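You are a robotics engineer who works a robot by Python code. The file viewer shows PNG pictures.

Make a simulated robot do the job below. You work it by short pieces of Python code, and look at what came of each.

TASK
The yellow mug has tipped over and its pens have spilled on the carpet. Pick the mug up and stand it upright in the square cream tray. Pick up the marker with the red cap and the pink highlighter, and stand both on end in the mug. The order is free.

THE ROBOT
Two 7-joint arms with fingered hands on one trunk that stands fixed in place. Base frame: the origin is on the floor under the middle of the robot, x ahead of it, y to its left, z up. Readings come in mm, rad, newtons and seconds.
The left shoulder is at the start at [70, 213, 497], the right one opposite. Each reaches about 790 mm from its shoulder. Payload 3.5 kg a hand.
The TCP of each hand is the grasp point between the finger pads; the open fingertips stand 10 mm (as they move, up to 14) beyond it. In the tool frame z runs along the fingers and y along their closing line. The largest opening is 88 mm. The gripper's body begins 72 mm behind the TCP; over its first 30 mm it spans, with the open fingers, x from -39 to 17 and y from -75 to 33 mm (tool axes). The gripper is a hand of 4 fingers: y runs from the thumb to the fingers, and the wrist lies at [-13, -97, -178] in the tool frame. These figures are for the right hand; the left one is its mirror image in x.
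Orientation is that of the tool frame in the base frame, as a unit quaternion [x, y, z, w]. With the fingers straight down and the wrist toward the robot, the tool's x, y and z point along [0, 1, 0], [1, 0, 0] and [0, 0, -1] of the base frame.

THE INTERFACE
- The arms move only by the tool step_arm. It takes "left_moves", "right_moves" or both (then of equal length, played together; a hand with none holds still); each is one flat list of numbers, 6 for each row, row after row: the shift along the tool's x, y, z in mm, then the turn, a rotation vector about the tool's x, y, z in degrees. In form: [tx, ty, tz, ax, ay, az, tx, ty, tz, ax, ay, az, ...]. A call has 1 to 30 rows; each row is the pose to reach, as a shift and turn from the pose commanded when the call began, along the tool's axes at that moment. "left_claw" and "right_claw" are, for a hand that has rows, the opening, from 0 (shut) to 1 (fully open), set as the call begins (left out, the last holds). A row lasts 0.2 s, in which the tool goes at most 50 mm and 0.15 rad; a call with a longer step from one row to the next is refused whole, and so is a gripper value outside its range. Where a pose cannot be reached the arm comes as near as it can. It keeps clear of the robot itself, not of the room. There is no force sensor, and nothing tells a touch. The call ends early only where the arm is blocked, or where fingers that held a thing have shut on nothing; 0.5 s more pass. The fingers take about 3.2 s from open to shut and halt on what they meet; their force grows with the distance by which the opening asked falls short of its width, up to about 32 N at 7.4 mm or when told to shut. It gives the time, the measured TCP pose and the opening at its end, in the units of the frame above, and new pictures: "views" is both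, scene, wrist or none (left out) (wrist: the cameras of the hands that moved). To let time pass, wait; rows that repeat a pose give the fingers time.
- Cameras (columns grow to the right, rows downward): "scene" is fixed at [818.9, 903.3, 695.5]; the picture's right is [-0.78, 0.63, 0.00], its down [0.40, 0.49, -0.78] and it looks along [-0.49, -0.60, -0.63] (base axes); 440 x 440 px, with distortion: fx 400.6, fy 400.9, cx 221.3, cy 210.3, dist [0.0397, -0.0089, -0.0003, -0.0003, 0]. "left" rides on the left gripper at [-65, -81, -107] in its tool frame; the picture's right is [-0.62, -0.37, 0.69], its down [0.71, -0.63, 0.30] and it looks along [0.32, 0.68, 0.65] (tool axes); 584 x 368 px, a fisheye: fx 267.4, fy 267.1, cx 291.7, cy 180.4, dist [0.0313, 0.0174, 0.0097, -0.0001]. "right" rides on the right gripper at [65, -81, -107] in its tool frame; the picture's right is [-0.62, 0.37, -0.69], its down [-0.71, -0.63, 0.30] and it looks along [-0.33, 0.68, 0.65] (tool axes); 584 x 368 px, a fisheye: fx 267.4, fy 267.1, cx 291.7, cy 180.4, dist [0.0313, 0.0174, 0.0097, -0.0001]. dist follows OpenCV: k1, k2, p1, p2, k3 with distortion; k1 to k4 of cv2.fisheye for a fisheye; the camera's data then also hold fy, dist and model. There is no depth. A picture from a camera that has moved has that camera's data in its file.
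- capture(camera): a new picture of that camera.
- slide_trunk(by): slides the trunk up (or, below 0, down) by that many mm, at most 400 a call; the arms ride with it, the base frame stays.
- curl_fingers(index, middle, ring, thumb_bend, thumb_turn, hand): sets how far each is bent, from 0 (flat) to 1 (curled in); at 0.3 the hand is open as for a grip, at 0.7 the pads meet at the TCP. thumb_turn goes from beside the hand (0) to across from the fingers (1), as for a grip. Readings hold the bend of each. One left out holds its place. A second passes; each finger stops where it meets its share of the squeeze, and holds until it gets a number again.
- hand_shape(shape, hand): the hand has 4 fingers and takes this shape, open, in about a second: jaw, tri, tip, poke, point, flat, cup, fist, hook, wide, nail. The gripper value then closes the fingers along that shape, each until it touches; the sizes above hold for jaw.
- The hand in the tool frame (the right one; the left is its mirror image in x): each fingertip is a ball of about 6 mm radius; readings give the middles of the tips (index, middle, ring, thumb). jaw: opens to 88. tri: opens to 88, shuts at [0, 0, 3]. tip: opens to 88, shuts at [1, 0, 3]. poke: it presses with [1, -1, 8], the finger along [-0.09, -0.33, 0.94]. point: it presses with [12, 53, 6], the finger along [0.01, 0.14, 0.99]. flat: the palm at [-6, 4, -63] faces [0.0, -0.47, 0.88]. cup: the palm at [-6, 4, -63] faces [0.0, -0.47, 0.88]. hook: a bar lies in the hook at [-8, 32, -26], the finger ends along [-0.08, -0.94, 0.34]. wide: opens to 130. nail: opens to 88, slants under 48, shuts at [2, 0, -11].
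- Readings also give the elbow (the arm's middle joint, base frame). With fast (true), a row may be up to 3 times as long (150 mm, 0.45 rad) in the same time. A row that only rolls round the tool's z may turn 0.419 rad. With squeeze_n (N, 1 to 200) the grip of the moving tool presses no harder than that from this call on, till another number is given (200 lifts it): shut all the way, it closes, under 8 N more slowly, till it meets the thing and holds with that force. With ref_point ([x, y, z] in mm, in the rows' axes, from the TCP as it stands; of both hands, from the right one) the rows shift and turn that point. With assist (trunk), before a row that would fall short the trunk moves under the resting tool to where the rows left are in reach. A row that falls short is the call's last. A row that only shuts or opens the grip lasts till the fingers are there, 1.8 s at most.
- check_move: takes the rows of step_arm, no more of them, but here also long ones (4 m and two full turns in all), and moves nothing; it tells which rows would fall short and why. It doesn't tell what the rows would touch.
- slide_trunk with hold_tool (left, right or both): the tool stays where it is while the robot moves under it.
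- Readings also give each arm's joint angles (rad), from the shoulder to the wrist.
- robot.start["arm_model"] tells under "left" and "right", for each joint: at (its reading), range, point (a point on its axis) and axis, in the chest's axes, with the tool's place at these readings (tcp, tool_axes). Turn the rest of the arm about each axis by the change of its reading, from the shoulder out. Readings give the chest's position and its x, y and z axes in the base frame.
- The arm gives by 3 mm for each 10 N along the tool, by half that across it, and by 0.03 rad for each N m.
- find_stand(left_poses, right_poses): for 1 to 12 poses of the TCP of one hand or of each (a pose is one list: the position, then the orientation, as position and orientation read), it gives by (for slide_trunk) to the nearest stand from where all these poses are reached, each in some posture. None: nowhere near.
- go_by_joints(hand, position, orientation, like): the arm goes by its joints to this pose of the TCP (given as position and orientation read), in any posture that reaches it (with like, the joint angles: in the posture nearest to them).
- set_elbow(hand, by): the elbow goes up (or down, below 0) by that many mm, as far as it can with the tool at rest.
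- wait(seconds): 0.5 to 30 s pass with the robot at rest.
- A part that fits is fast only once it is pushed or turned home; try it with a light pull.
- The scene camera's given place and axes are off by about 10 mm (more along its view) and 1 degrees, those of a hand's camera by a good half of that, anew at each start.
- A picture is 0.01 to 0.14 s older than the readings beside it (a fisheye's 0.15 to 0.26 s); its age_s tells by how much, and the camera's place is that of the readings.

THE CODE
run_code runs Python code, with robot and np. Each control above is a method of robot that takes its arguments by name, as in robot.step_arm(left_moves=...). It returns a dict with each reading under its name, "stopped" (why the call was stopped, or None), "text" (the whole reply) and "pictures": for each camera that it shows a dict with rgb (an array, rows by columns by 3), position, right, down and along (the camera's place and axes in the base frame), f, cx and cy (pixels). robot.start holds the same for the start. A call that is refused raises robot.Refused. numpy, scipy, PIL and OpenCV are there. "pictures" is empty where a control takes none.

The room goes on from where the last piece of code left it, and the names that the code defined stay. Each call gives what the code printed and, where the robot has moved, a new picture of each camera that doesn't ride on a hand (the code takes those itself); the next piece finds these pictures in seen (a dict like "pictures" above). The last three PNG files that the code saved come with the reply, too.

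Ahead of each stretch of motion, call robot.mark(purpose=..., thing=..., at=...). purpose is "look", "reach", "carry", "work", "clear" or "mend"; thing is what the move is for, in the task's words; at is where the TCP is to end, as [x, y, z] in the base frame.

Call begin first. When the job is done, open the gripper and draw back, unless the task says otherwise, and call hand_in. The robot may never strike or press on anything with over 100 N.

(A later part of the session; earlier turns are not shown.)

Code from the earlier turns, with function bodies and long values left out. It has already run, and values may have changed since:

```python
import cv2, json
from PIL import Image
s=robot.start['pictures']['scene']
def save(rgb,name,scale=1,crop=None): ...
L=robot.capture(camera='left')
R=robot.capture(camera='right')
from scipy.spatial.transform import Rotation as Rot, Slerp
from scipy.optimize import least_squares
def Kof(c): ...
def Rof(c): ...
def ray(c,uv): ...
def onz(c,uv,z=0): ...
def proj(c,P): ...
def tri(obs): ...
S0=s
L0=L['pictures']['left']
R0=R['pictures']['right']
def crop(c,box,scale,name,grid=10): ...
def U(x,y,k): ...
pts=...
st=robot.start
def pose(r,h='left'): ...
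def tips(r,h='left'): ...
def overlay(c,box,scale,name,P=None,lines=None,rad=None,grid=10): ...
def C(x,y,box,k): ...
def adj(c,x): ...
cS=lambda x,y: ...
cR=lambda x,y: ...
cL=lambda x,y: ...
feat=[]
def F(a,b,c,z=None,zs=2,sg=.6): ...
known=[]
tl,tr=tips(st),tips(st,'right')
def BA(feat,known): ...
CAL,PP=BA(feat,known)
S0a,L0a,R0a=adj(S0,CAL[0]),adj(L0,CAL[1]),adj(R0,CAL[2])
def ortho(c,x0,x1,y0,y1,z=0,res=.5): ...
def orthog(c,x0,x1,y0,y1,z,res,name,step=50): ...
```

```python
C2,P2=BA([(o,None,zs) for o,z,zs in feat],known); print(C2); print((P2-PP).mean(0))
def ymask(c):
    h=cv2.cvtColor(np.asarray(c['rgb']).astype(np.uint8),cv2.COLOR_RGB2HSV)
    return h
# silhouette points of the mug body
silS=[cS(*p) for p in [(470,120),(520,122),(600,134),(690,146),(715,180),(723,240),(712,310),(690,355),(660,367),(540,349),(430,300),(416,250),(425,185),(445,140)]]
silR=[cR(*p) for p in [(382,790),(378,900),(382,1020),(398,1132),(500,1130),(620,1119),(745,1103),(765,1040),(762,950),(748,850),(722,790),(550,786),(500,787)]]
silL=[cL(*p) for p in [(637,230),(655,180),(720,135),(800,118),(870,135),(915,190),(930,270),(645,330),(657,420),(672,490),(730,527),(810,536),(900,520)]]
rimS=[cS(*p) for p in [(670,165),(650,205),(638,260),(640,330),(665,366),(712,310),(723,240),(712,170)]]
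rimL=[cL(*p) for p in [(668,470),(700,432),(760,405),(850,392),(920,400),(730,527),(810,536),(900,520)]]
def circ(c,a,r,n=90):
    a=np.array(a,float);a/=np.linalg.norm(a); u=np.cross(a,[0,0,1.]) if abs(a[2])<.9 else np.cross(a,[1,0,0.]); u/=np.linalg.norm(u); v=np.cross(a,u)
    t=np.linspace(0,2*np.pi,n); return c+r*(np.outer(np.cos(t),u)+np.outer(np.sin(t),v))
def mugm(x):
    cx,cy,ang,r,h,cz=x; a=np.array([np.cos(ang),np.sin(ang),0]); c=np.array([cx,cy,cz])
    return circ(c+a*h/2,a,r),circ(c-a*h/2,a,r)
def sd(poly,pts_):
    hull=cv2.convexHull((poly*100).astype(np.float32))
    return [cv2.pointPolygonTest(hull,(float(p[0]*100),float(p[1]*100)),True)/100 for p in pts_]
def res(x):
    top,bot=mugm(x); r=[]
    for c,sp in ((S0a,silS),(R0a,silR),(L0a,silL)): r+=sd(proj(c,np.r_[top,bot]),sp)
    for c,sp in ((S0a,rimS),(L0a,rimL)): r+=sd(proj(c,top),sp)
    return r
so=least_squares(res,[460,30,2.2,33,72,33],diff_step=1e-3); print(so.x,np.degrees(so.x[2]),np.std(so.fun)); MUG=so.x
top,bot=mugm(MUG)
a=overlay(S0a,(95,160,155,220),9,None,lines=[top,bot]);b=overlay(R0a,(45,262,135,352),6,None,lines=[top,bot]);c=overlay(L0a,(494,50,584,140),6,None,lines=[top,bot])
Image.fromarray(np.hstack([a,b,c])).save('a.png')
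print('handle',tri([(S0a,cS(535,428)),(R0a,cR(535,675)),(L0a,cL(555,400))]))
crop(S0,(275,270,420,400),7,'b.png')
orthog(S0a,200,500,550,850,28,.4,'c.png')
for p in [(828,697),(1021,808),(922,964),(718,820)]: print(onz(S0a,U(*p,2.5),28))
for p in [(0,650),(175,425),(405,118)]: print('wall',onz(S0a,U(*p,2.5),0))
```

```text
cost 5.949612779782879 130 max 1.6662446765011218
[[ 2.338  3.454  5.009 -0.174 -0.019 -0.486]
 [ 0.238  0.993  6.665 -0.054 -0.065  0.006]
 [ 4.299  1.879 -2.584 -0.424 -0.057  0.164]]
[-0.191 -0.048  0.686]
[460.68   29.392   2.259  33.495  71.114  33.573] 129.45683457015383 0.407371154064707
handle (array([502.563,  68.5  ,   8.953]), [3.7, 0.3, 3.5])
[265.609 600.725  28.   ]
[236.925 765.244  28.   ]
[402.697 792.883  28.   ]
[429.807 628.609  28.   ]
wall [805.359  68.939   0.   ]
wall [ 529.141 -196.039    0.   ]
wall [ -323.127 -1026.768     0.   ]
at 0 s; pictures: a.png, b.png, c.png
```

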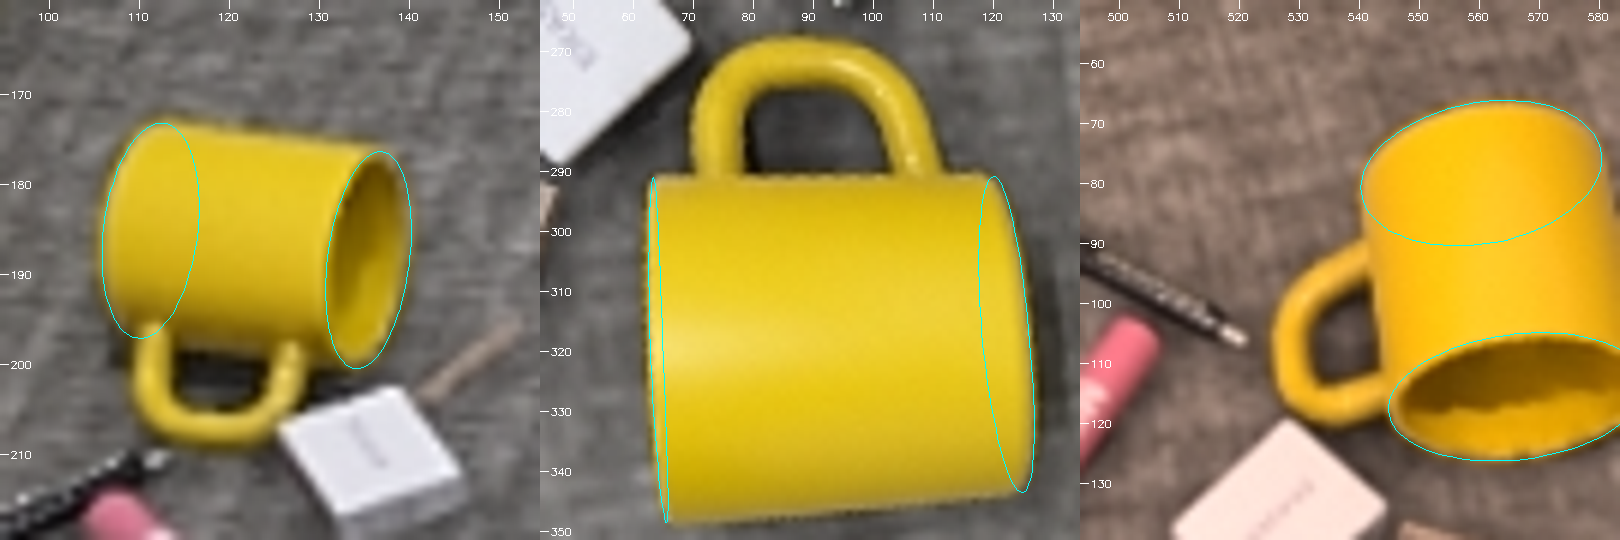

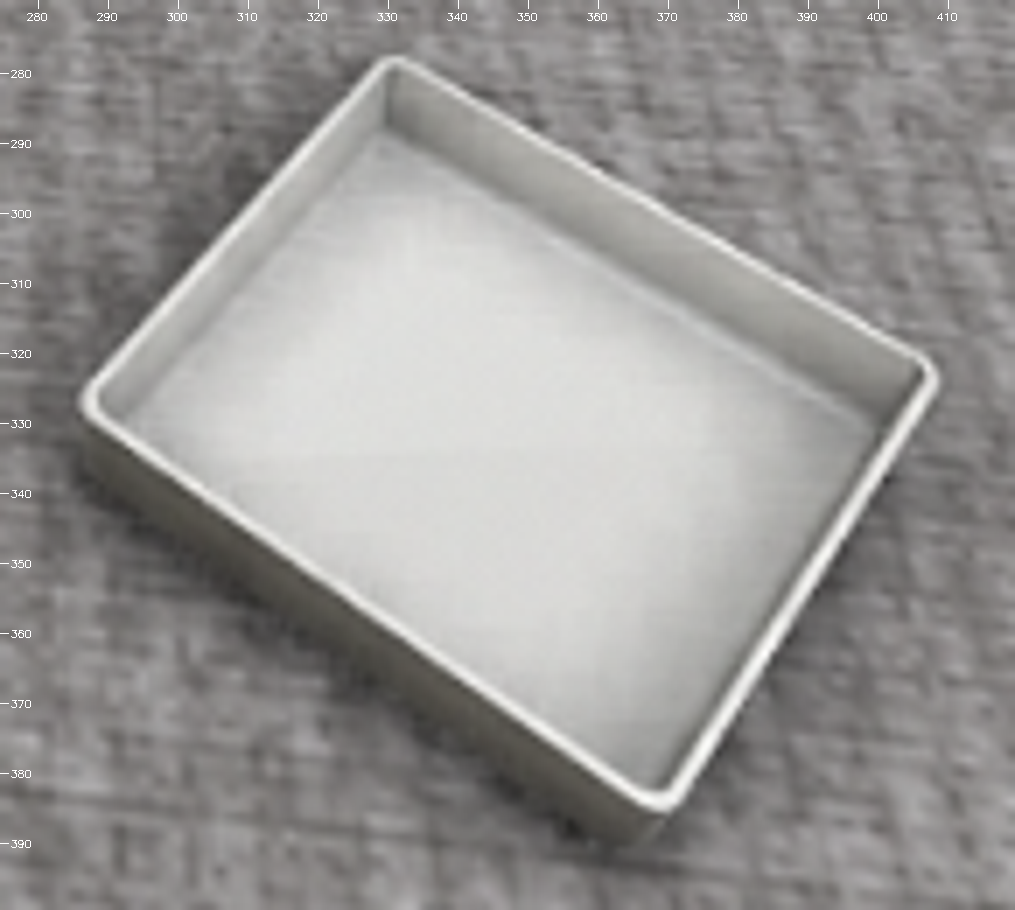

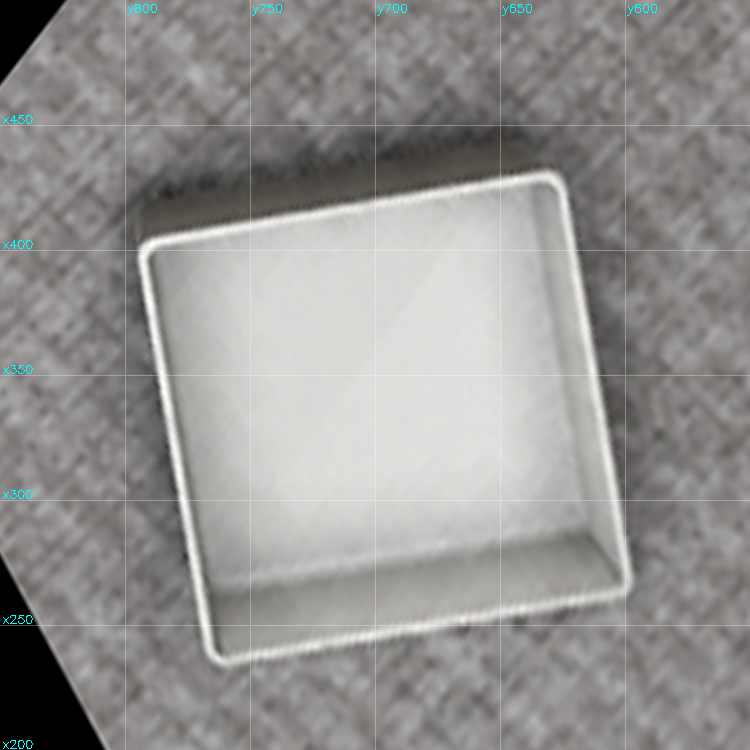

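```python
def toolplane(c,p,Rm,x=0,y0=-140,y1=80,z0=-190,z1=30,res=.3):
    ys=np.arange(y0,y1,res); zs=np.arange(z0,z1,res); Z,Y=np.meshgrid(zs,ys,indexing='ij')
    P=p+np.c_[np.full(Y.size,x),Y.ravel(),Z.ravel()]@Rm.T
    uv=proj(c,P).reshape(*Y.shape,2).astype(np.float32)
    im=cv2.remap(np.asarray(c['rgb']).astype(np.uint8),uv[...,0],uv[...,1],cv2.INTER_CUBIC); g=im.copy()
    for y in range(int(np.ceil(y0/20))*20,y1,20): u=int((y-y0)/res); cv2.line(g,(u,0),(u,im.shape[0]),(255,255,255),1); cv2.putText(im,str(y),(u+2,12),0,.4,(0,255,255),1)
    for z in range(int(np.ceil(z0/20))*20,z1,20): v=int((z-z0)/res); cv2.line(g,(0,v),(im.shape[1],v),(255,255,255),1); cv2.putText(im,str(z),(2,v-2),0,.4,(0,255,255),1)
    return cv2.addWeighted(im,.75,g,.25,0)
Image.fromarray(np.hstack([toolplane(L0a,*pose(st),0),toolplane(S0a,*pose(st,'right'),0)])).save('a.png')
AM=st['arm_model']['left']
AX=np.array(AM['axis']);AX/=np.linalg.norm(AX,axis=1)[:,None];PT=np.array(AM['point']);Q0=np.array(AM['at']);RG=np.array(AM['range'])
def rod(a,t):
    K=np.array([[0,-a[2],a[1]],[a[2],0,-a[0]],[-a[1],a[0],0]]); return np.eye(3)+np.sin(t)*K+(1-np.cos(t))*K@K
CA=np.array(st['chest axes']).T
def fk(q,cz=497.3):
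    Rm=np.eye(3);t=np.zeros(3);js=[]
    for i in range(7):
        js.append(Rm@PT[i]+t)
        Ri=rod(AX[i],q[i]-Q0[i]); t=t+Rm@(PT[i]-Ri@PT[i]); Rm=Rm@Ri
    o=np.array([1,.8,cz])
    return o+CA@(Rm@np.array(AM['tcp'])+t),CA@Rm@np.array(AM['tool_axes']).T,o+np.array(js)@CA.T
print(fk(np.array(st['left_joint angles'])))
def ik(p,Rm,q0,cz=497.3,w=.5,wc=2.):
    mid=RG.mean(1);half=(RG[:,1]-RG[:,0])/2
    def r(q):
        a,b,_=fk(q,cz); return np.r_[a-p,300*Rot.from_matrix(Rm.T@b).as_rotvec(),w*(q-q0),wc*((q-mid)/half)**6]
    so=least_squares(r,np.clip(q0,RG[:,0]+1e-3,RG[:,1]-1e-3),bounds=(RG[:,0],RG[:,1]),max_nfev=60)
    q=so.x; return q,np.linalg.norm(so.fun[:6]),np.minimum(q-RG[:,0],RG[:,1]-q).min()
def frame(y,z):
    y=np.array(y,float);z=np.array(z,float);y/=np.linalg.norm(y);z-=y*(y@z);z/=np.linalg.norm(z); return np.c_[np.cross(y,z),y,z]
UP=np.array([0,0,1.]); rad=np.radians
ma=np.array([np.cos(MUG[2]),np.sin(MUG[2]),0]); mh=np.cross(ma,UP); mc=np.array([MUG[0],MUG[1],33.5]); print(ma,mh)
qs=np.array(st['left_joint angles']); TR=np.array([334,697,3.])
for nm,sg in (('A',1),('B',-1)):
  for th in (20,35,50):
    for roll in (0,15):
        Rm=rod(ma,-rad(roll))@frame(sg*mh,-(np.cos(rad(th))*UP+np.sin(rad(th))*ma))
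        q,e,m=ik(mc,Rm,qs); print(nm,th,roll,'ydir',Rm[:,1],'pick',q,round(e,1),round(m,2),'wrist',fk(q)[2][5].round(),'elb',fk(q)[2][3].round())
        if roll==0:
            Ru=rod(mh,np.pi/2)@Rm
            out=[]
            for yaw in range(-180,180,30):
                R2=rod(UP,rad(yaw))@Ru
                q2,e,m=ik(TR+[0,0,40],R2,np.array([2,1,-.8,1.4,0,0,0]))
                if e<3: out.append((yaw,round(m,2)))
            print('   place',rod(mh,np.pi/2)@ma,out)
```

```text
(array([416.389, 361.511, 382.204]), array([[ 0.001,  1.   ,  0.003],
       [ 1.   , -0.001,  0.   ],
       [ 0.   ,  0.003, -1.   ]]), array([[ 69.601, 145.601, 497.42 ],
       [ 69.602, 213.101, 497.432],
       [ 84.986, 229.51 , 583.06 ],
       [143.419, 284.456, 775.603],
       [271.121, 370.939, 613.868],
       [319.005, 374.116, 559.757],
       [352.229, 374.133, 515.899]]))
[-0.635  0.772  0.   ] [ 0.772  0.635 -0.   ]
A 20 0 ydir [0.772 0.635 0.   ] pick [ 1.363 -0.091  0.815  1.498  1.121  0.835  0.996] 0.0 0.31 wrist [340.  24. 196.] elb [351. 165. 418.]
   place [-0.  0.  1.] [(-60, np.float64(0.71)), (-30, np.float64(0.75)), (0, np.float64(0.47))]
A 20 15 ydir [0.746 0.614 0.259] pick [ 0.915  0.223  1.113  1.531 -0.368  1.598 -0.858] 0.0 0.41 wrist [310.  -1. 166.] elb [294. 253. 308.]
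A 35 0 ydir [0.772 0.635 0.   ] pick [ 1.068  0.354  1.05   1.675  0.092  1.289 -0.111] 0.0 0.72 wrist [315.  55. 172.] elb [313. 292. 347.]
   place [-0.  0.  1.] [(-90, np.float64(0.33)), (-60, np.float64(0.79)), (-30, np.float64(0.93)), (0, np.float64(0.87))]
A 35 15 ydir [0.746 0.614 0.259] pick [ 1.085  0.166  0.743  1.566 -0.441  1.521 -0.437] 0.0 0.49 wrist [289.  34. 142.] elb [320. 243. 341.]
A 50 0 ydir [0.772 0.635 0.   ] pick [ 1.205  0.165  0.523  1.614 -0.505  1.3    0.011] 0.0 0.57 wrist [294.  79. 138.] elb [335. 247. 369.]
   place [-0.  0.  1.] [(-90, np.float64(0.17)), (-60, np.float64(0.62)), (-30, np.float64(1.04)), (0, np.float64(0.95)), (30, np.float64(0.6))]
A 50 15 ydir [0.746 0.614 0.259] pick [ 1.16  -0.023  0.333  1.487 -0.657  1.543 -0.092] 0.0 0.38 wrist [276.  64. 110.] elb [329. 197. 355.]
B 20 0 ydir [-0.772 -0.635  0.   ] pick [ 1.446 -0.059  0.02   0.973 -0.806 -0.617 -2.075] 0.0 0.34 wrist [504. 129. 205.] elb [358. 195. 432.]
   place [-0.  0.  1.] [(-120, np.float64(0.09))]
B 20 15 ydir [-0.746 -0.614 -0.259] pick [ 1.628 -0.123  0.133  1.327 -0.387 -0.345 -2.351] 0.0 0.28 wrist [468.  98. 224.] elb [363. 173. 486.]
B 35 0 ydir [-0.772 -0.635  0.   ] pick [ 1.413 -0.012 -0.06   1.042 -0.988 -0.377 -2.258] 0.0 0.39 wrist [477. 162. 186.] elb [357. 211. 423.]
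   place [-0.  0.  1.] [(-150, np.float64(0.4)), (-120, np.float64(1.06)), (-90, np.float64(0.84))]
B 35 15 ydir [-0.746 -0.614 -0.259] pick [ 1.584 -0.122 -0.049  1.374 -0.717 -0.111 -2.49 ] 0.0 0.28 wrist [444. 134. 206.] elb [363. 179. 472.]
B 50 0 ydir [-0.772 -0.635  0.   ] pick [ 1.303  0.08  -0.025  0.991 -1.13  -0.278 -2.472] 0.0 0.34 wrist [454. 190. 157.] elb [346. 237. 392.]
   place [-0.  0.  1.] [(-150, np.float64(0.65)), (-120, np.float64(1.18)), (-90, np.float64(0.86)), (-60, np.float64(0.54))]
B 50 15 ydir [-0.746 -0.614 -0.259] pick [ 1.453 -0.122 -0.24   1.287 -1.058  0.076 -2.64 ] 0.0 0.28 wrist [427. 167. 178.] elb [358. 184. 435.]
at 0 s; pictures: a.png
```

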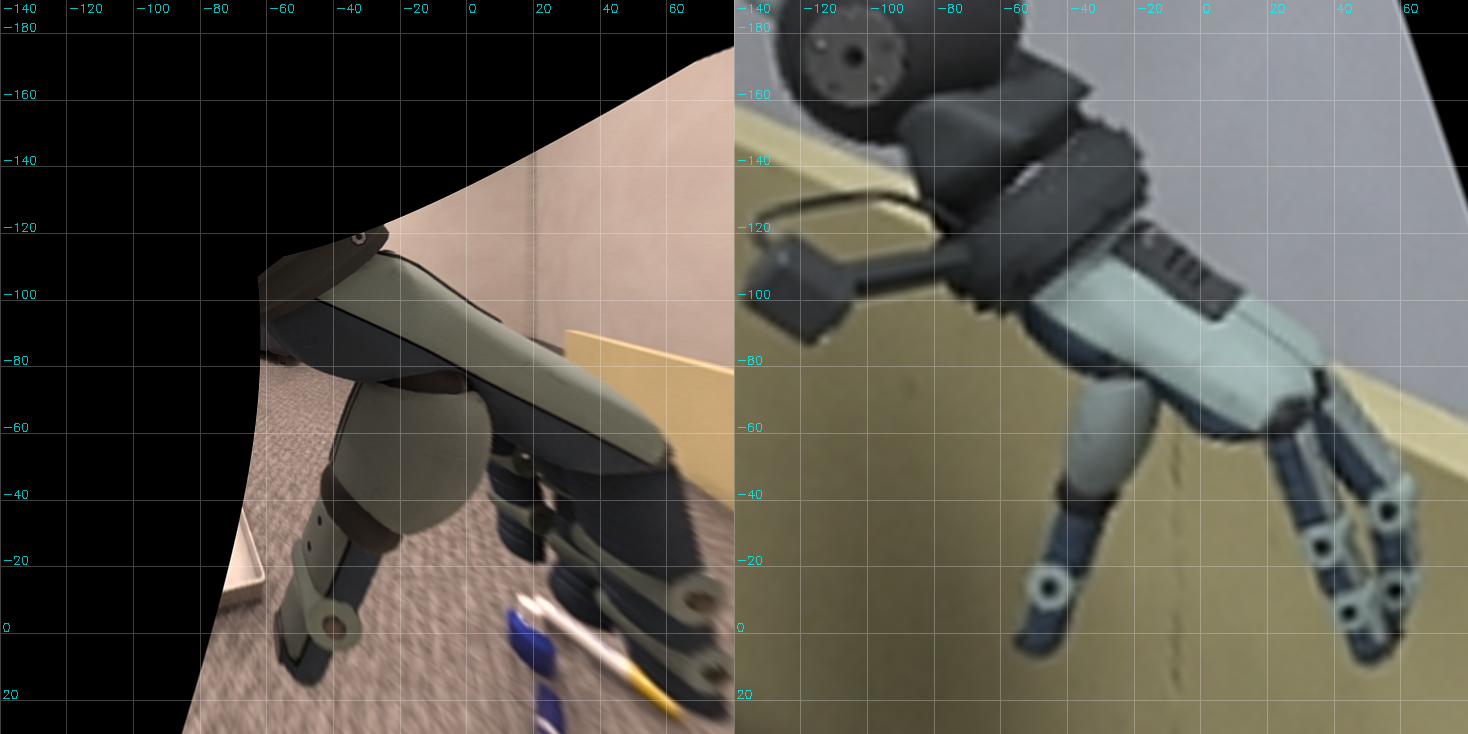

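```python
from scipy.special import comb
def bez(P,t):
    P=np.array(P,float);n=len(P)-1; t=np.atleast_1d(t)
    return sum(comb(n,i)*np.outer(t**i*(1-t)**(n-i),P[i]) for i in range(n+1))
def sm(t,a=0,b=1):
    u=np.clip((t-a)/(b-a),0,1); return u*u*(3-2*u)
def rv(Ra,Rb): return Rot.from_matrix(Rb@Ra.T).as_rotvec()
def resample(fn,vmax=42,wmax=.135,ramp=3,endramp=3):
    ts=np.linspace(0,1,400); ps=[fn(t) for t in ts]
    d=[max(np.linalg.norm(b[0]-a[0])/vmax,np.linalg.norm(rv(a[1],b[1]))/wmax)+1e-9 for a,b in zip(ps,ps[1:])]
    cum=np.r_[0,np.cumsum(d)]; n=1
    while True:
        w=np.array([min(1,(i+1)/ramp,(n-i)/endramp) for i in range(n)])
        if w.sum()>=cum[-1]: break
        n+=1
    return [fn(t) for t in np.interp(np.cumsum(w)/w.sum()*cum[-1],cum,ts)]
def mk(P,Ra,Rb,a=0,b=1,long=False,lin=False):
    v=rv(Ra,Rb)
    if long: n=np.linalg.norm(v); v=v/n*(n-2*np.pi)
    return lambda t:(bez(P,t)[0],Rot.from_rotvec(v*(np.clip((t-a)/(b-a),0,1) if lin else sm(t,a,b))).as_matrix()@Ra)
def rows(poses,base):
    p0,Rb=base; out=[]
    for p,Rm in poses: out+=list(Rb.T@(p-p0))+list(np.degrees(Rot.from_matrix(Rb.T@Rm).as_rotvec()))
    return [float(round(v,3)) for v in out]
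def sim(poses,q,cz=497.3,every=3):
    for i,(p,Rm) in enumerate(poses):
        q,e,m=ik(p,Rm,q,cz,w=3)
        if i%every==0 or i==len(poses)-1:
            js=fk(q,cz)[2]; print(i,p.round(),q.round(2),'e%.1f m%.2f'%(e,m),'wr',js[5].round(),'el',js[3].round(),'cam',(p+Rm@[-65,-81,-107]).round())
    return q
CMD=pose(st)
th=rad(33)
Rg=frame(-mh,-(np.cos(th)*UP+np.sin(th)*ma)); pg=mc+5*ma
appr=(UP*np.cos(rad(20))+ma*np.sin(rad(20)))
pre=pg+75*appr
print(pg,pre,np.degrees(np.linalg.norm(rv(CMD[1],Rg))))
p1=resample(mk([CMD[0],CMD[0]+[0,-60,-70],pre+110*appr+[0,20,0],pre],CMD[1],Rg,0,.92)); print(len(p1))
q=sim(p1,qs)
print(robot.check_move(left_moves=rows(p1+[(pg,Rg)],CMD))['text'])
Ru=rod(mh,np.pi/2)@Rg
for yaw in (-130,-115,-100,-85):
    Rp=rod(UP,rad(yaw))@Ru; v=rv(Rg,Rp); print(yaw,np.degrees(np.linalg.norm(v)),v/np.linalg.norm(v),ik(TR+[0,0,41],Rp,np.array([2,1,-.8,1.4,0,0,0])))
```

```text
[457.502  33.252  33.5  ] [441.201  53.058 103.977] 142.26215256022783
22
0 [418. 352. 369.] [ 2.85  0.09 -0.69  2.28 -0.51 -0.03 -0.52] e0.0 m0.12 wr [320. 366. 547.] el [175. 258. 771.] cam [335. 289. 476.]
3 [418. 303. 328.] [ 2.64  0.08 -0.74  2.35 -0.86  0.15 -0.92] e0.0 m0.16 wr [313. 346. 496.] el [229. 257. 744.] cam [308. 269. 423.]
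6 [418. 263. 298.] [ 2.5   0.19 -0.69  2.33 -1.04  0.14 -1.38] e0.0 m0.18 wr [317. 339. 457.] el [260. 287. 713.] cam [294. 270. 379.]
9 [420. 226. 271.] [ 2.37  0.28 -0.56  2.25 -1.08  0.03 -1.74] e0.0 m0.27 wr [335. 330. 423.] el [282. 309. 681.] cam [297. 277. 339.]
12 [421. 188. 243.] [ 2.24  0.3  -0.41  2.12 -1.06 -0.11 -2.02] e0.0 m0.40 wr [364. 314. 391.] el [304. 311. 650.] cam [319. 280. 301.]
15 [424. 148. 211.] [ 2.1   0.24 -0.28  1.95 -1.03 -0.25 -2.23] e0.0 m0.43 wr [400. 283. 360.] el [329. 291. 618.] cam [357. 270. 264.]
18 [429.  99. 167.] [ 1.93  0.1  -0.17  1.73 -1.01 -0.36 -2.39] e0.0 m0.46 wr [440. 231. 321.] el [354. 248. 575.] cam [406. 237. 220.]
21 [441.  53. 104.] [ 1.72  0.02 -0.07  1.46 -0.94 -0.37 -2.38] e0.0 m0.42 wr [461. 181. 260.] el [366. 220. 512.] cam [432. 192. 158.]
every row is in reach
left fingertips at the last pose, as now bent (base frame): [[418.0, 5.0, 30.0], [425.0, -5.0, 37.0], [431.0, -13.0, 47.0], [496.0, 65.0, 34.0]]
-130 145.22456333028106 [ 0.669 -0.319 -0.672] (array([ 0.934,  1.009,  0.046,  0.909, -0.588,  0.857,  1.107]), np.float64(0.006215232185750184), np.float64(0.8740759310837909))
-115 135.34152987748294 [ 0.727 -0.237 -0.645] (array([ 1.121,  1.064,  0.216,  1.134, -0.248,  0.903,  1.129]), np.float64(0.004811063200112289), np.float64(1.0994909238314112))
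-100 125.93195832035029 [ 0.78  -0.145 -0.608] (array([1.154, 1.066, 0.475, 1.182, 0.258, 0.924, 1.365]), np.float64(0.00549586865865295), np.float64(1.0835915029652985))
-85 117.15647387911046 [ 0.827 -0.044 -0.56 ] (array([ 2.967,  2.288, -0.288,  1.137, -0.574,  0.995, -0.483]), np.float64(8.188624821411143), np.float64(2.2718715797509503e-11))
at 0 s; pictures: scene
```

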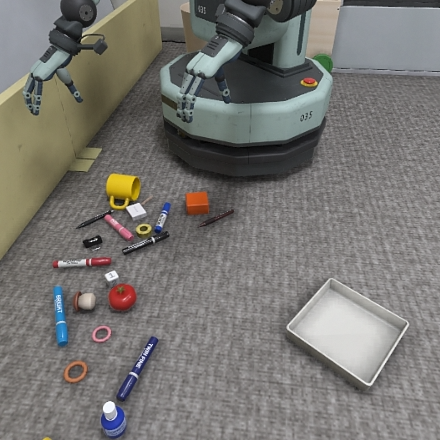

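```python
LOG=[]
def go(poses,claw=None,views='both',**kw):
    global CMD,last
    a=dict(left_moves=rows(poses,CMD),**kw)
    if views: a['views']=views
    if claw is not None: a['left_claw']=float(claw)
    r=robot.step_arm(**a); last=r; LOG.append(r)
    p,Rm=pose(r); CMD=poses[-1]
    print('t',r['clock'],'stopped',r['stopped'],'pos',p,'err',p-CMD[0],'roterr',np.degrees(rv(CMD[1],Rm)),'w',r['left_width'])
    print(' q',r['left_joint angles'],'elbow',r['left_elbow'],'chest',r.get('chest position'),'tips',r['left_fingertips'],'bend',r['left_bend'])
    if r['stopped']: print(r['text'])
    return r
def mark(purpose,thing,at): robot.mark(purpose=purpose,thing=thing,at=[float(round(v,1)) for v in at])
p1=resample(mk([CMD[0],CMD[0]+[0,-60,-70],pre+110*appr+[0,20,0],pre],CMD[1],Rg,0,.92),wmax=.145,ramp=2,endramp=2)
mark('reach','yellow mug',pg)
r=go(p1,claw=1)
L1=r['pictures']['left'];S1=r['pictures']['scene']
overlay(adj(L1,CAL[1]),(0,0,584,368),2,'a.png',tips(r),[top,bot],rad=6,grid=50)
overlay(adj(S1,CAL[0]),(60,90,220,250),6,'b.png',tips(r),[top,bot],rad=6)
```

```text
t 5.1 stopped None pos [441.4  53.1 105.7] err [0.199 0.042 1.723] roterr [0.266 0.01  0.132] w 87.4
 q [1.738, 0.037, -0.045, 1.491, -0.908, -0.375, -2.398] elbow [365.5, 229.3, 517.6] chest [1.3, 0.5, 496.8] tips [[-5.2, 49.1, 2.1], [8.0, 49.6, 3.2], [22.3, 49.7, 0.2], [-0.5, -50.6, 1.1]] bend [0.3, 0.3, 0.3, 0.3, 0.97]
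at 5 s; pictures: scene, a.png, b.png
```

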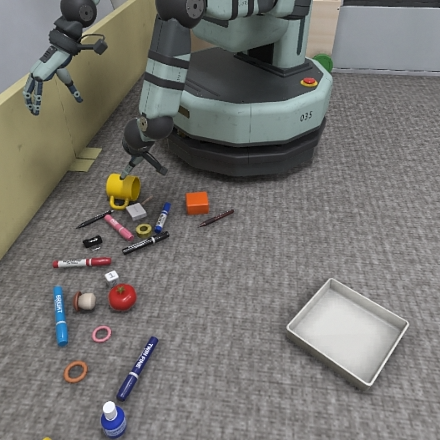

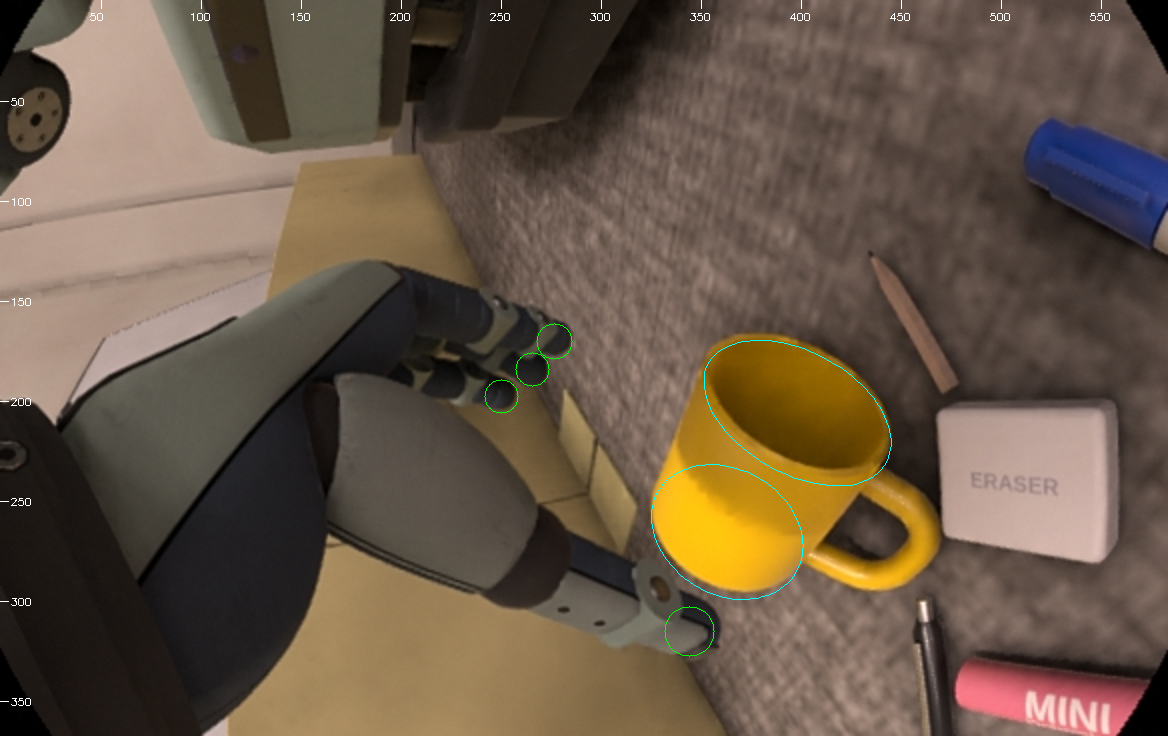

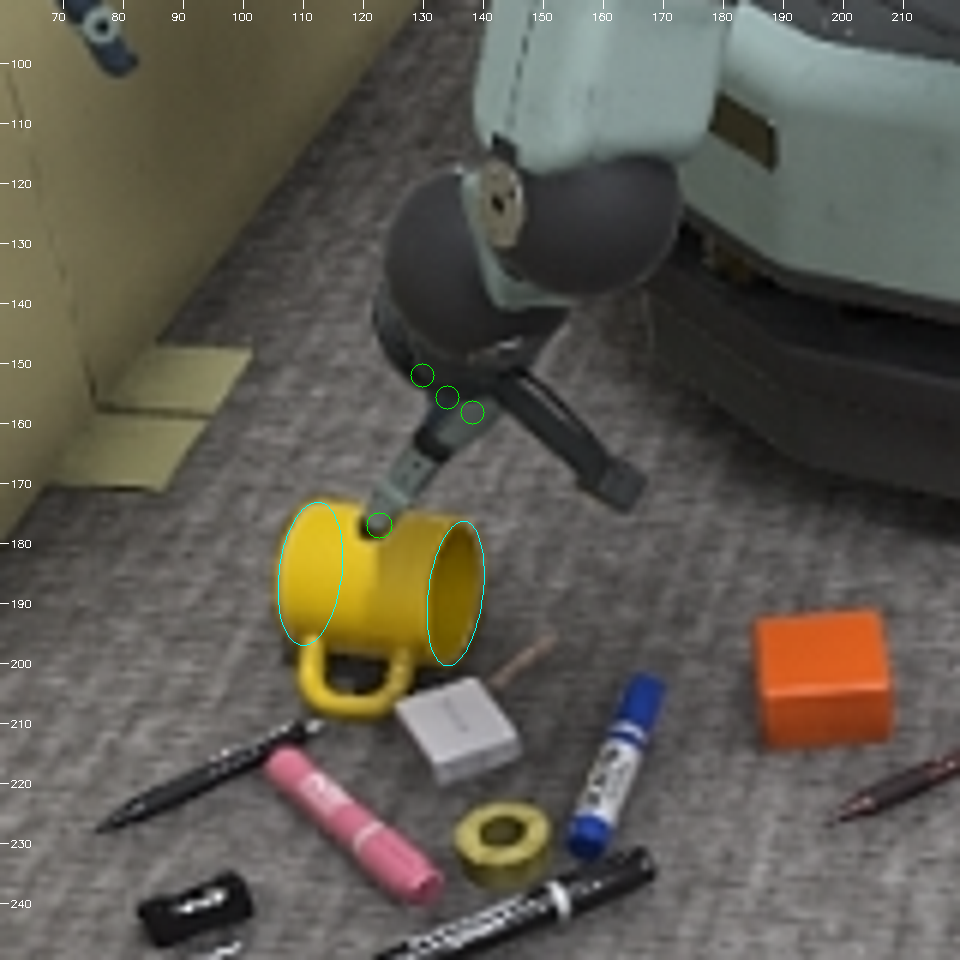

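```python
L1b=robot.capture(camera='left')['pictures']['left']
g=lambda c:cv2.cvtColor(np.asarray(c['rgb']).astype(np.uint8),cv2.COLOR_RGB2GRAY).astype(np.float32)[100:360,320:580]
print(cv2.phaseCorrelate(g(L1),g(L1b)),L1['position'],L1b['position'])
for i,xy in ((1,(924,601)),(2,(869,251)),(3,(943,540)),(4,(938,405)),(5,(1116,400)),(6,(1108,563))):
    feat[i][0].append((1,L1,np.array(U(*xy,2)),1.5))
known.append((0,S0,tips(r)[3],C(375,527,(60,90),6),.8))
CAL,PP=BA(feat,known); print(CAL);print(PP)
S0a,L0a,R0a,L1a=adj(S0,CAL[0]),adj(L0,CAL[1]),adj(R0,CAL[2]),adj(L1,CAL[1])
silL1=[U(*p,2) for p in [(706,352),(750,333),(810,346),(865,385),(890,432),(878,470),(835,520),(790,572),(740,590),(685,570),(654,520),(675,438)]]
def res2(x):
    t,b=mugm(x); return res(x)+list(np.array(sd(proj(L1a,np.r_[t,b]),silL1))*.5)
so=least_squares(res2,MUG,diff_step=1e-3); print(so.x,np.degrees(so.x[2]),np.std(so.fun)); MUG2=so.x
top,bot=mugm(MUG2)
overlay(L1a,(230,120,584,368),4,'a.png',tips(r),[top,bot],rad=6,grid=20);
```

```text
((0.017554483715059632, -0.0066498515227806365), 0.9901532949439783) [431.7 192.6 160.5] [431.7 192.6 160.5]
cost 13.740804811049934 151 max 2.1623128533519016
[[-1.54   3.688  3.691 -0.167  0.299 -0.487]
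 [ 0.286  2.04   7.489  0.088  0.014  0.271]
 [ 4.811  0.496 -3.184 -0.849 -0.251  0.228]]
[[623.794  78.948   5.503]
 [515.838  72.474   5.601]
 [394.772  77.541   4.334]
 [488.468  89.745  14.931]
 [449.209  95.071  14.251]
 [455.432 143.706  12.811]
 [494.022 138.787  14.235]
 [494.244 195.497  15.678]
 [709.365 401.358   3.148]
 [779.408 444.432   3.486]
 [630.418 295.008  24.643]
 [638.757 357.183  40.803]
 [607.805 240.622   9.42 ]
 [714.184 166.983   8.679]
 [429.775 628.863  27.863]]
[458.488  30.407   2.255  33.435  70.896  33.754] 129.184329396882 0.5085891736613704
at 5 s; pictures: a.png
```

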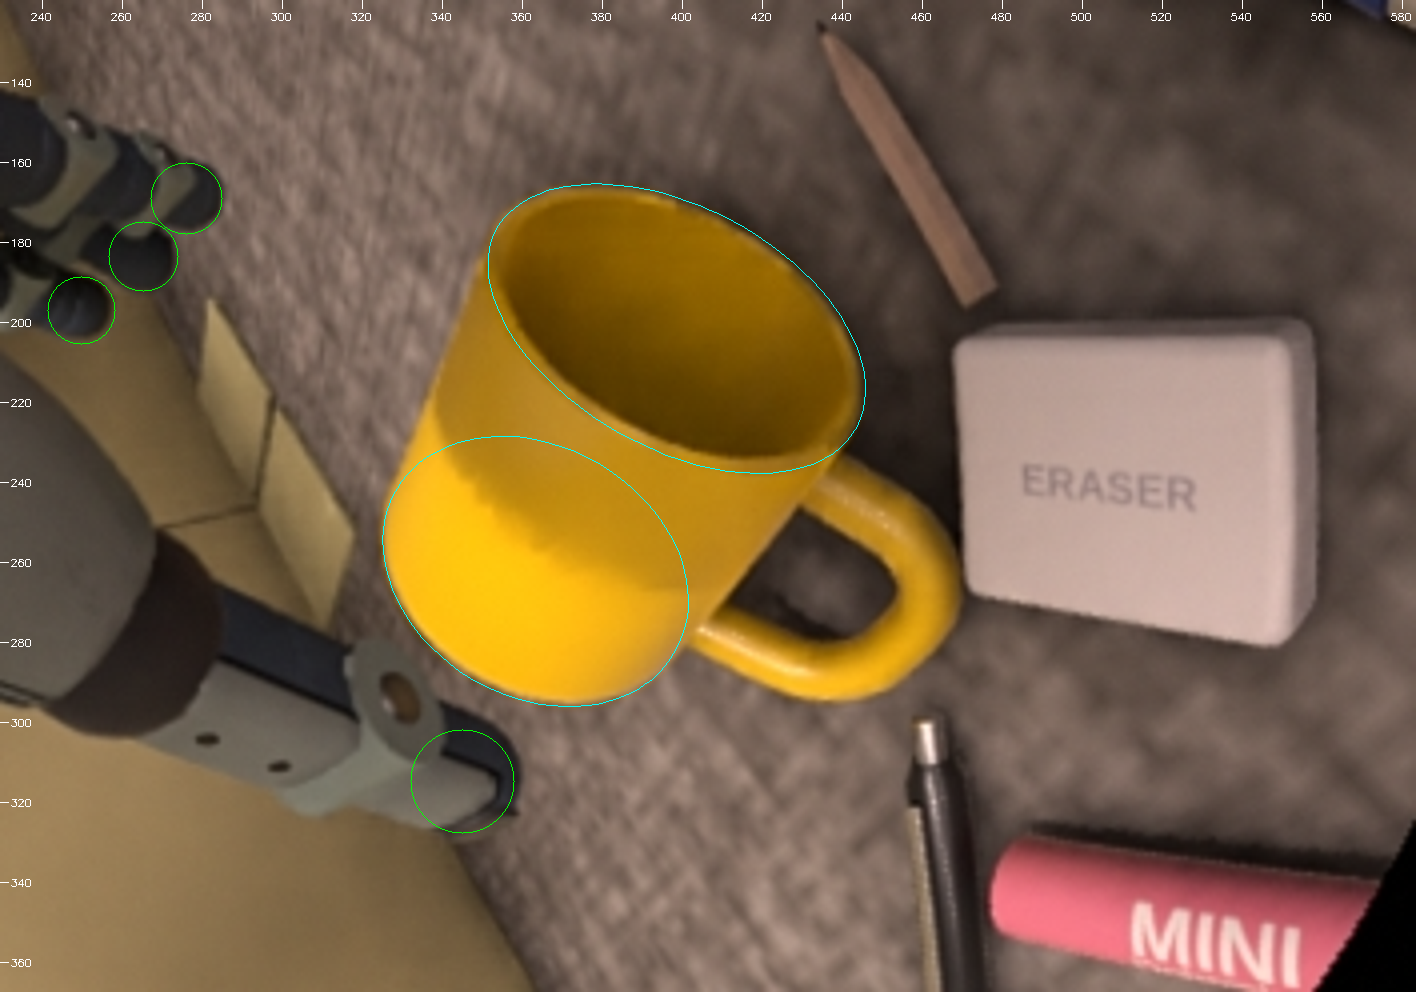

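```python
mc=np.array([MUG2[0],MUG2[1],33.5]); pg=mc+5*ma+[0,0,-3]
mark('reach','yellow mug',pg)
r=go(resample(mk([CMD[0],pg],CMD[1],Rg),vmax=28,ramp=2,endramp=3),views=None)
r=go([CMD],claw=0,squeeze_n=20)
L2=r['pictures']['left'];S2=r['pictures']['scene'];R2=robot.capture(camera='right')['pictures']['right']
overlay(adj(L2,CAL[1]),(130,100,484,368),3,'a.png',tips(r),[top,bot],rad=6,grid=50)
overlay(adj(R2,CAL[2]),(0,200,200,368),6,'b.png',tips(r),[top,bot],rad=6);
```

```text
t 6.5 stopped None pos [455.7  35.7  31.6] err [0.389 1.433 1.1  ] roterr [0.237 0.024 0.231] w 87.4
 q [1.456, 0.03, 0.031, 1.127, -0.866, -0.435, -2.337] elbow [360.3, 218.6, 433.2] chest [1.4, 0.5, 496.8] tips [[-5.2, 49.1, 2.1], [8.0, 49.6, 3.2], [22.3, 49.7, 0.2], [-0.5, -50.6, 1.1]] bend [0.3, 0.3, 0.3, 0.3, 0.97]
t 8.1 stopped None pos [455.7  35.9  31.4] err [0.389 1.633 0.9  ] roterr [0.266 0.01  0.132] w 61.3
 q [1.456, 0.03, 0.03, 1.127, -0.866, -0.433, -2.339] elbow [360.3, 218.6, 433.2] chest [1.4, 0.5, 496.8] tips [[-4.8, 35.8, 2.7], [9.1, 38.1, 3.0], [23.2, 36.4, -0.3], [-0.1, -36.1, 3.0]] bend [0.42, 0.41, 0.43, 0.44, 0.98]
at 8 s; pictures: scene, a.png, b.png
```

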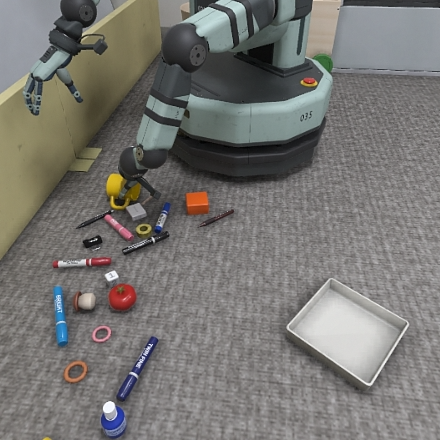

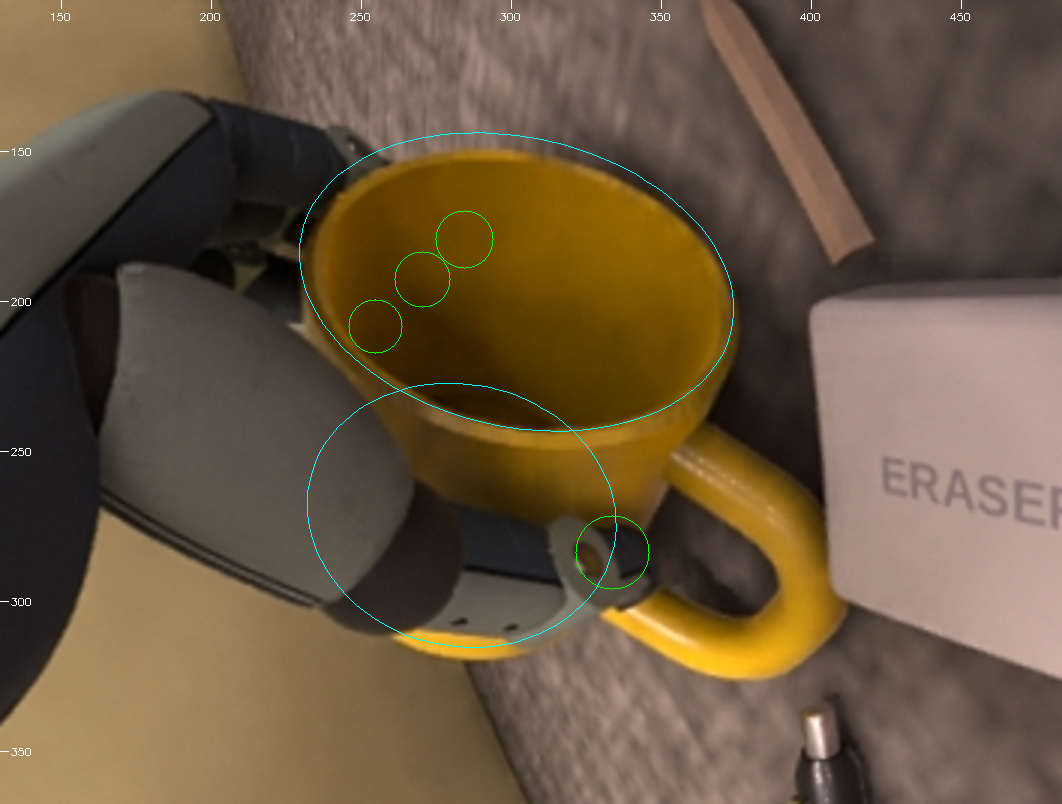

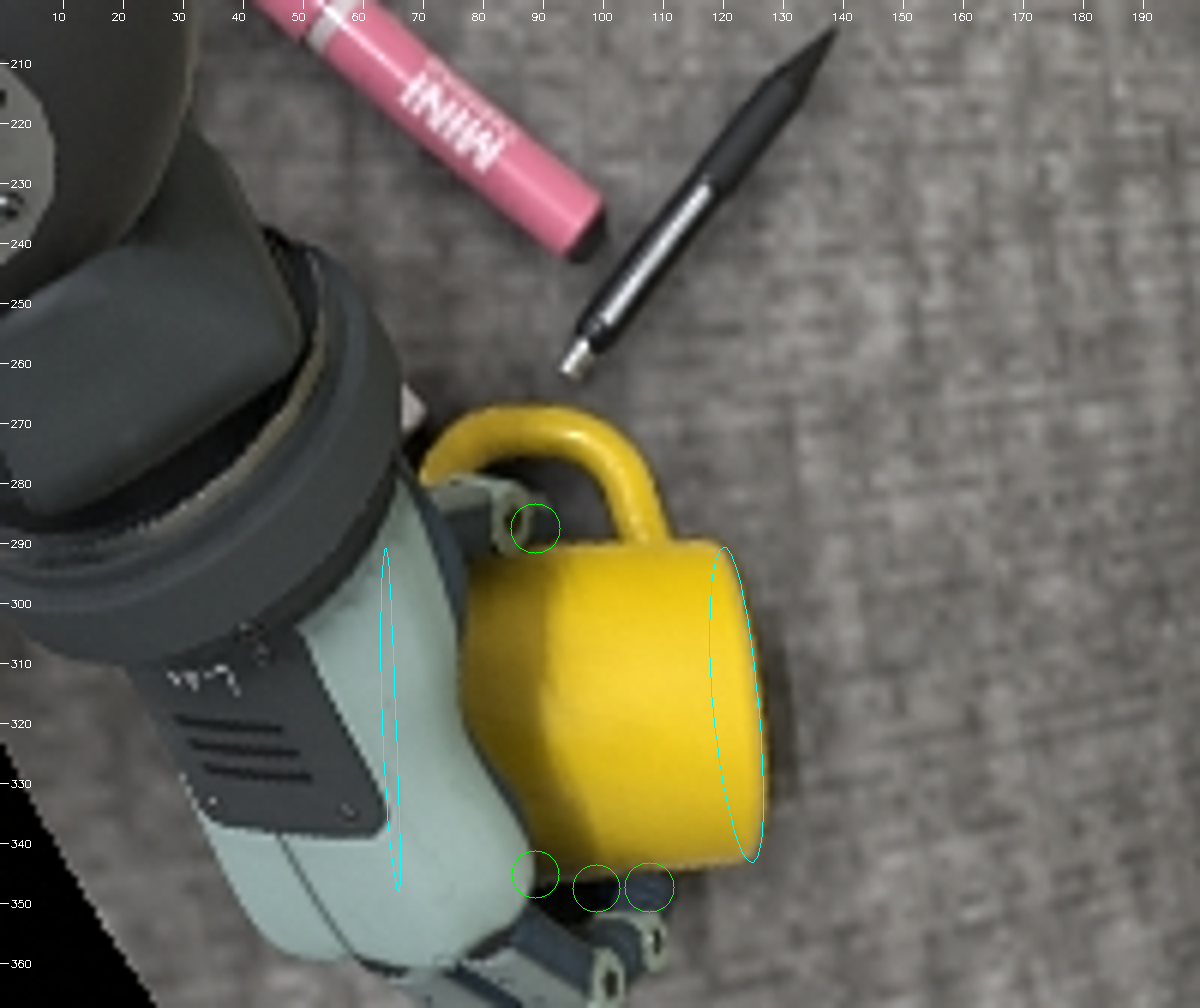

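```python
Rp=rod(UP,rad(-112))@Ru
lift=CMD[0]+[0,0,55]
over=np.array([334,697,95.])
p2=resample(mk([CMD[0],lift],Rg,Rg),vmax=28,ramp=3,endramp=1)
p3=resample(mk([lift,lift+[0,30,110],[470,400,200],over+[15,-40,90],over],Rg,Rp,0.03,.95),vmax=45,wmax=.14,ramp=2,endramp=3); print(len(p2),len(p3))
q=sim(p3,np.array(r['left_joint angles']))
ck=robot.check_move(left_moves=rows(p2+p3,CMD))['text'];print(ck)
if 'every row is in reach' in ck:
    mark('carry','yellow mug',[334,697,44])
    r=go(p2)
    L3=r['pictures']['left']
    Image.fromarray(np.hstack([crop(L2,(200,120,440,340),3,None,50),crop(L3,(200,120,440,340),3,None,50)])).save('a.png')
```

```text
3 21
0 [455.  44. 105.] [ 1.7   0.03 -0.02  1.39 -0.9  -0.41 -2.34] e0.0 m0.43 wr [476. 172. 261.] el [366. 222. 507.] cam [446. 182. 159.]
3 [453. 155. 161.] [ 1.96 -0.02 -0.3   1.57 -0.93 -0.58 -2.53] e0.0 m0.38 wr [483. 236. 344.] el [353. 214. 583.] cam [466. 276. 247.]
6 [444. 261. 177.] [ 2.   -0.21 -0.62  1.68 -0.9  -0.57 -2.84] e0.0 m0.16 wr [469. 276. 378.] el [345. 169. 597.] cam [475. 345. 296.]
9 [429. 361. 181.] [ 1.62 -0.4  -1.29  1.67 -1.2  -0.27 -3.  ] e18.7 m0.00 wr [449. 326. 376.] el [352. 123. 505.] cam [464. 397. 322.]
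12 [410. 459. 178.] [ 0.82 -0.36 -2.22  1.81 -1.47  0.4  -3.  ] e19.5 m0.00 wr [386. 350. 336.] el [289. 130. 316.] cam [434. 444. 324.]
15 [383. 560. 165.] [ 0.4  -0.15 -2.29  1.9  -1.02  0.84 -2.78] e0.0 m0.22 wr [306. 427. 298.] el [201. 189. 233.] cam [385. 498. 301.]
18 [345. 670. 126.] [ 0.2   0.03 -1.85  1.59  0.16  0.6  -2.12] e0.0 m0.43 wr [227. 530. 215.] el [135. 250. 211.] cam [319. 577. 240.]
20 [334. 697.  95.] [ 0.18  0.13 -1.8   1.38  0.23  0.47 -2.1 ] e0.0 m0.53 wr [214. 558. 181.] el [127. 279. 214.] cam [306. 603. 208.]
left hand would fall short: row 13, 14, 15, 16, 17, 18, 19, 20, 21, 22, 23, 24 (row 13: joint 2, 7 at its end (1 is at the shoulder); short by 32.0 mm and 0.122 rad; another posture of the arm reaches the last pose; with assist the robot looks for a place from which the rows are in reach)
left fingertips at the last pose, as now bent (base frame): [[328.0, 733.0, 99.0], [320.0, 733.0, 88.0], [311.0, 728.0, 78.0], [348.0, 664.0, 96.0]]
at 8 s; pictures: scene
```

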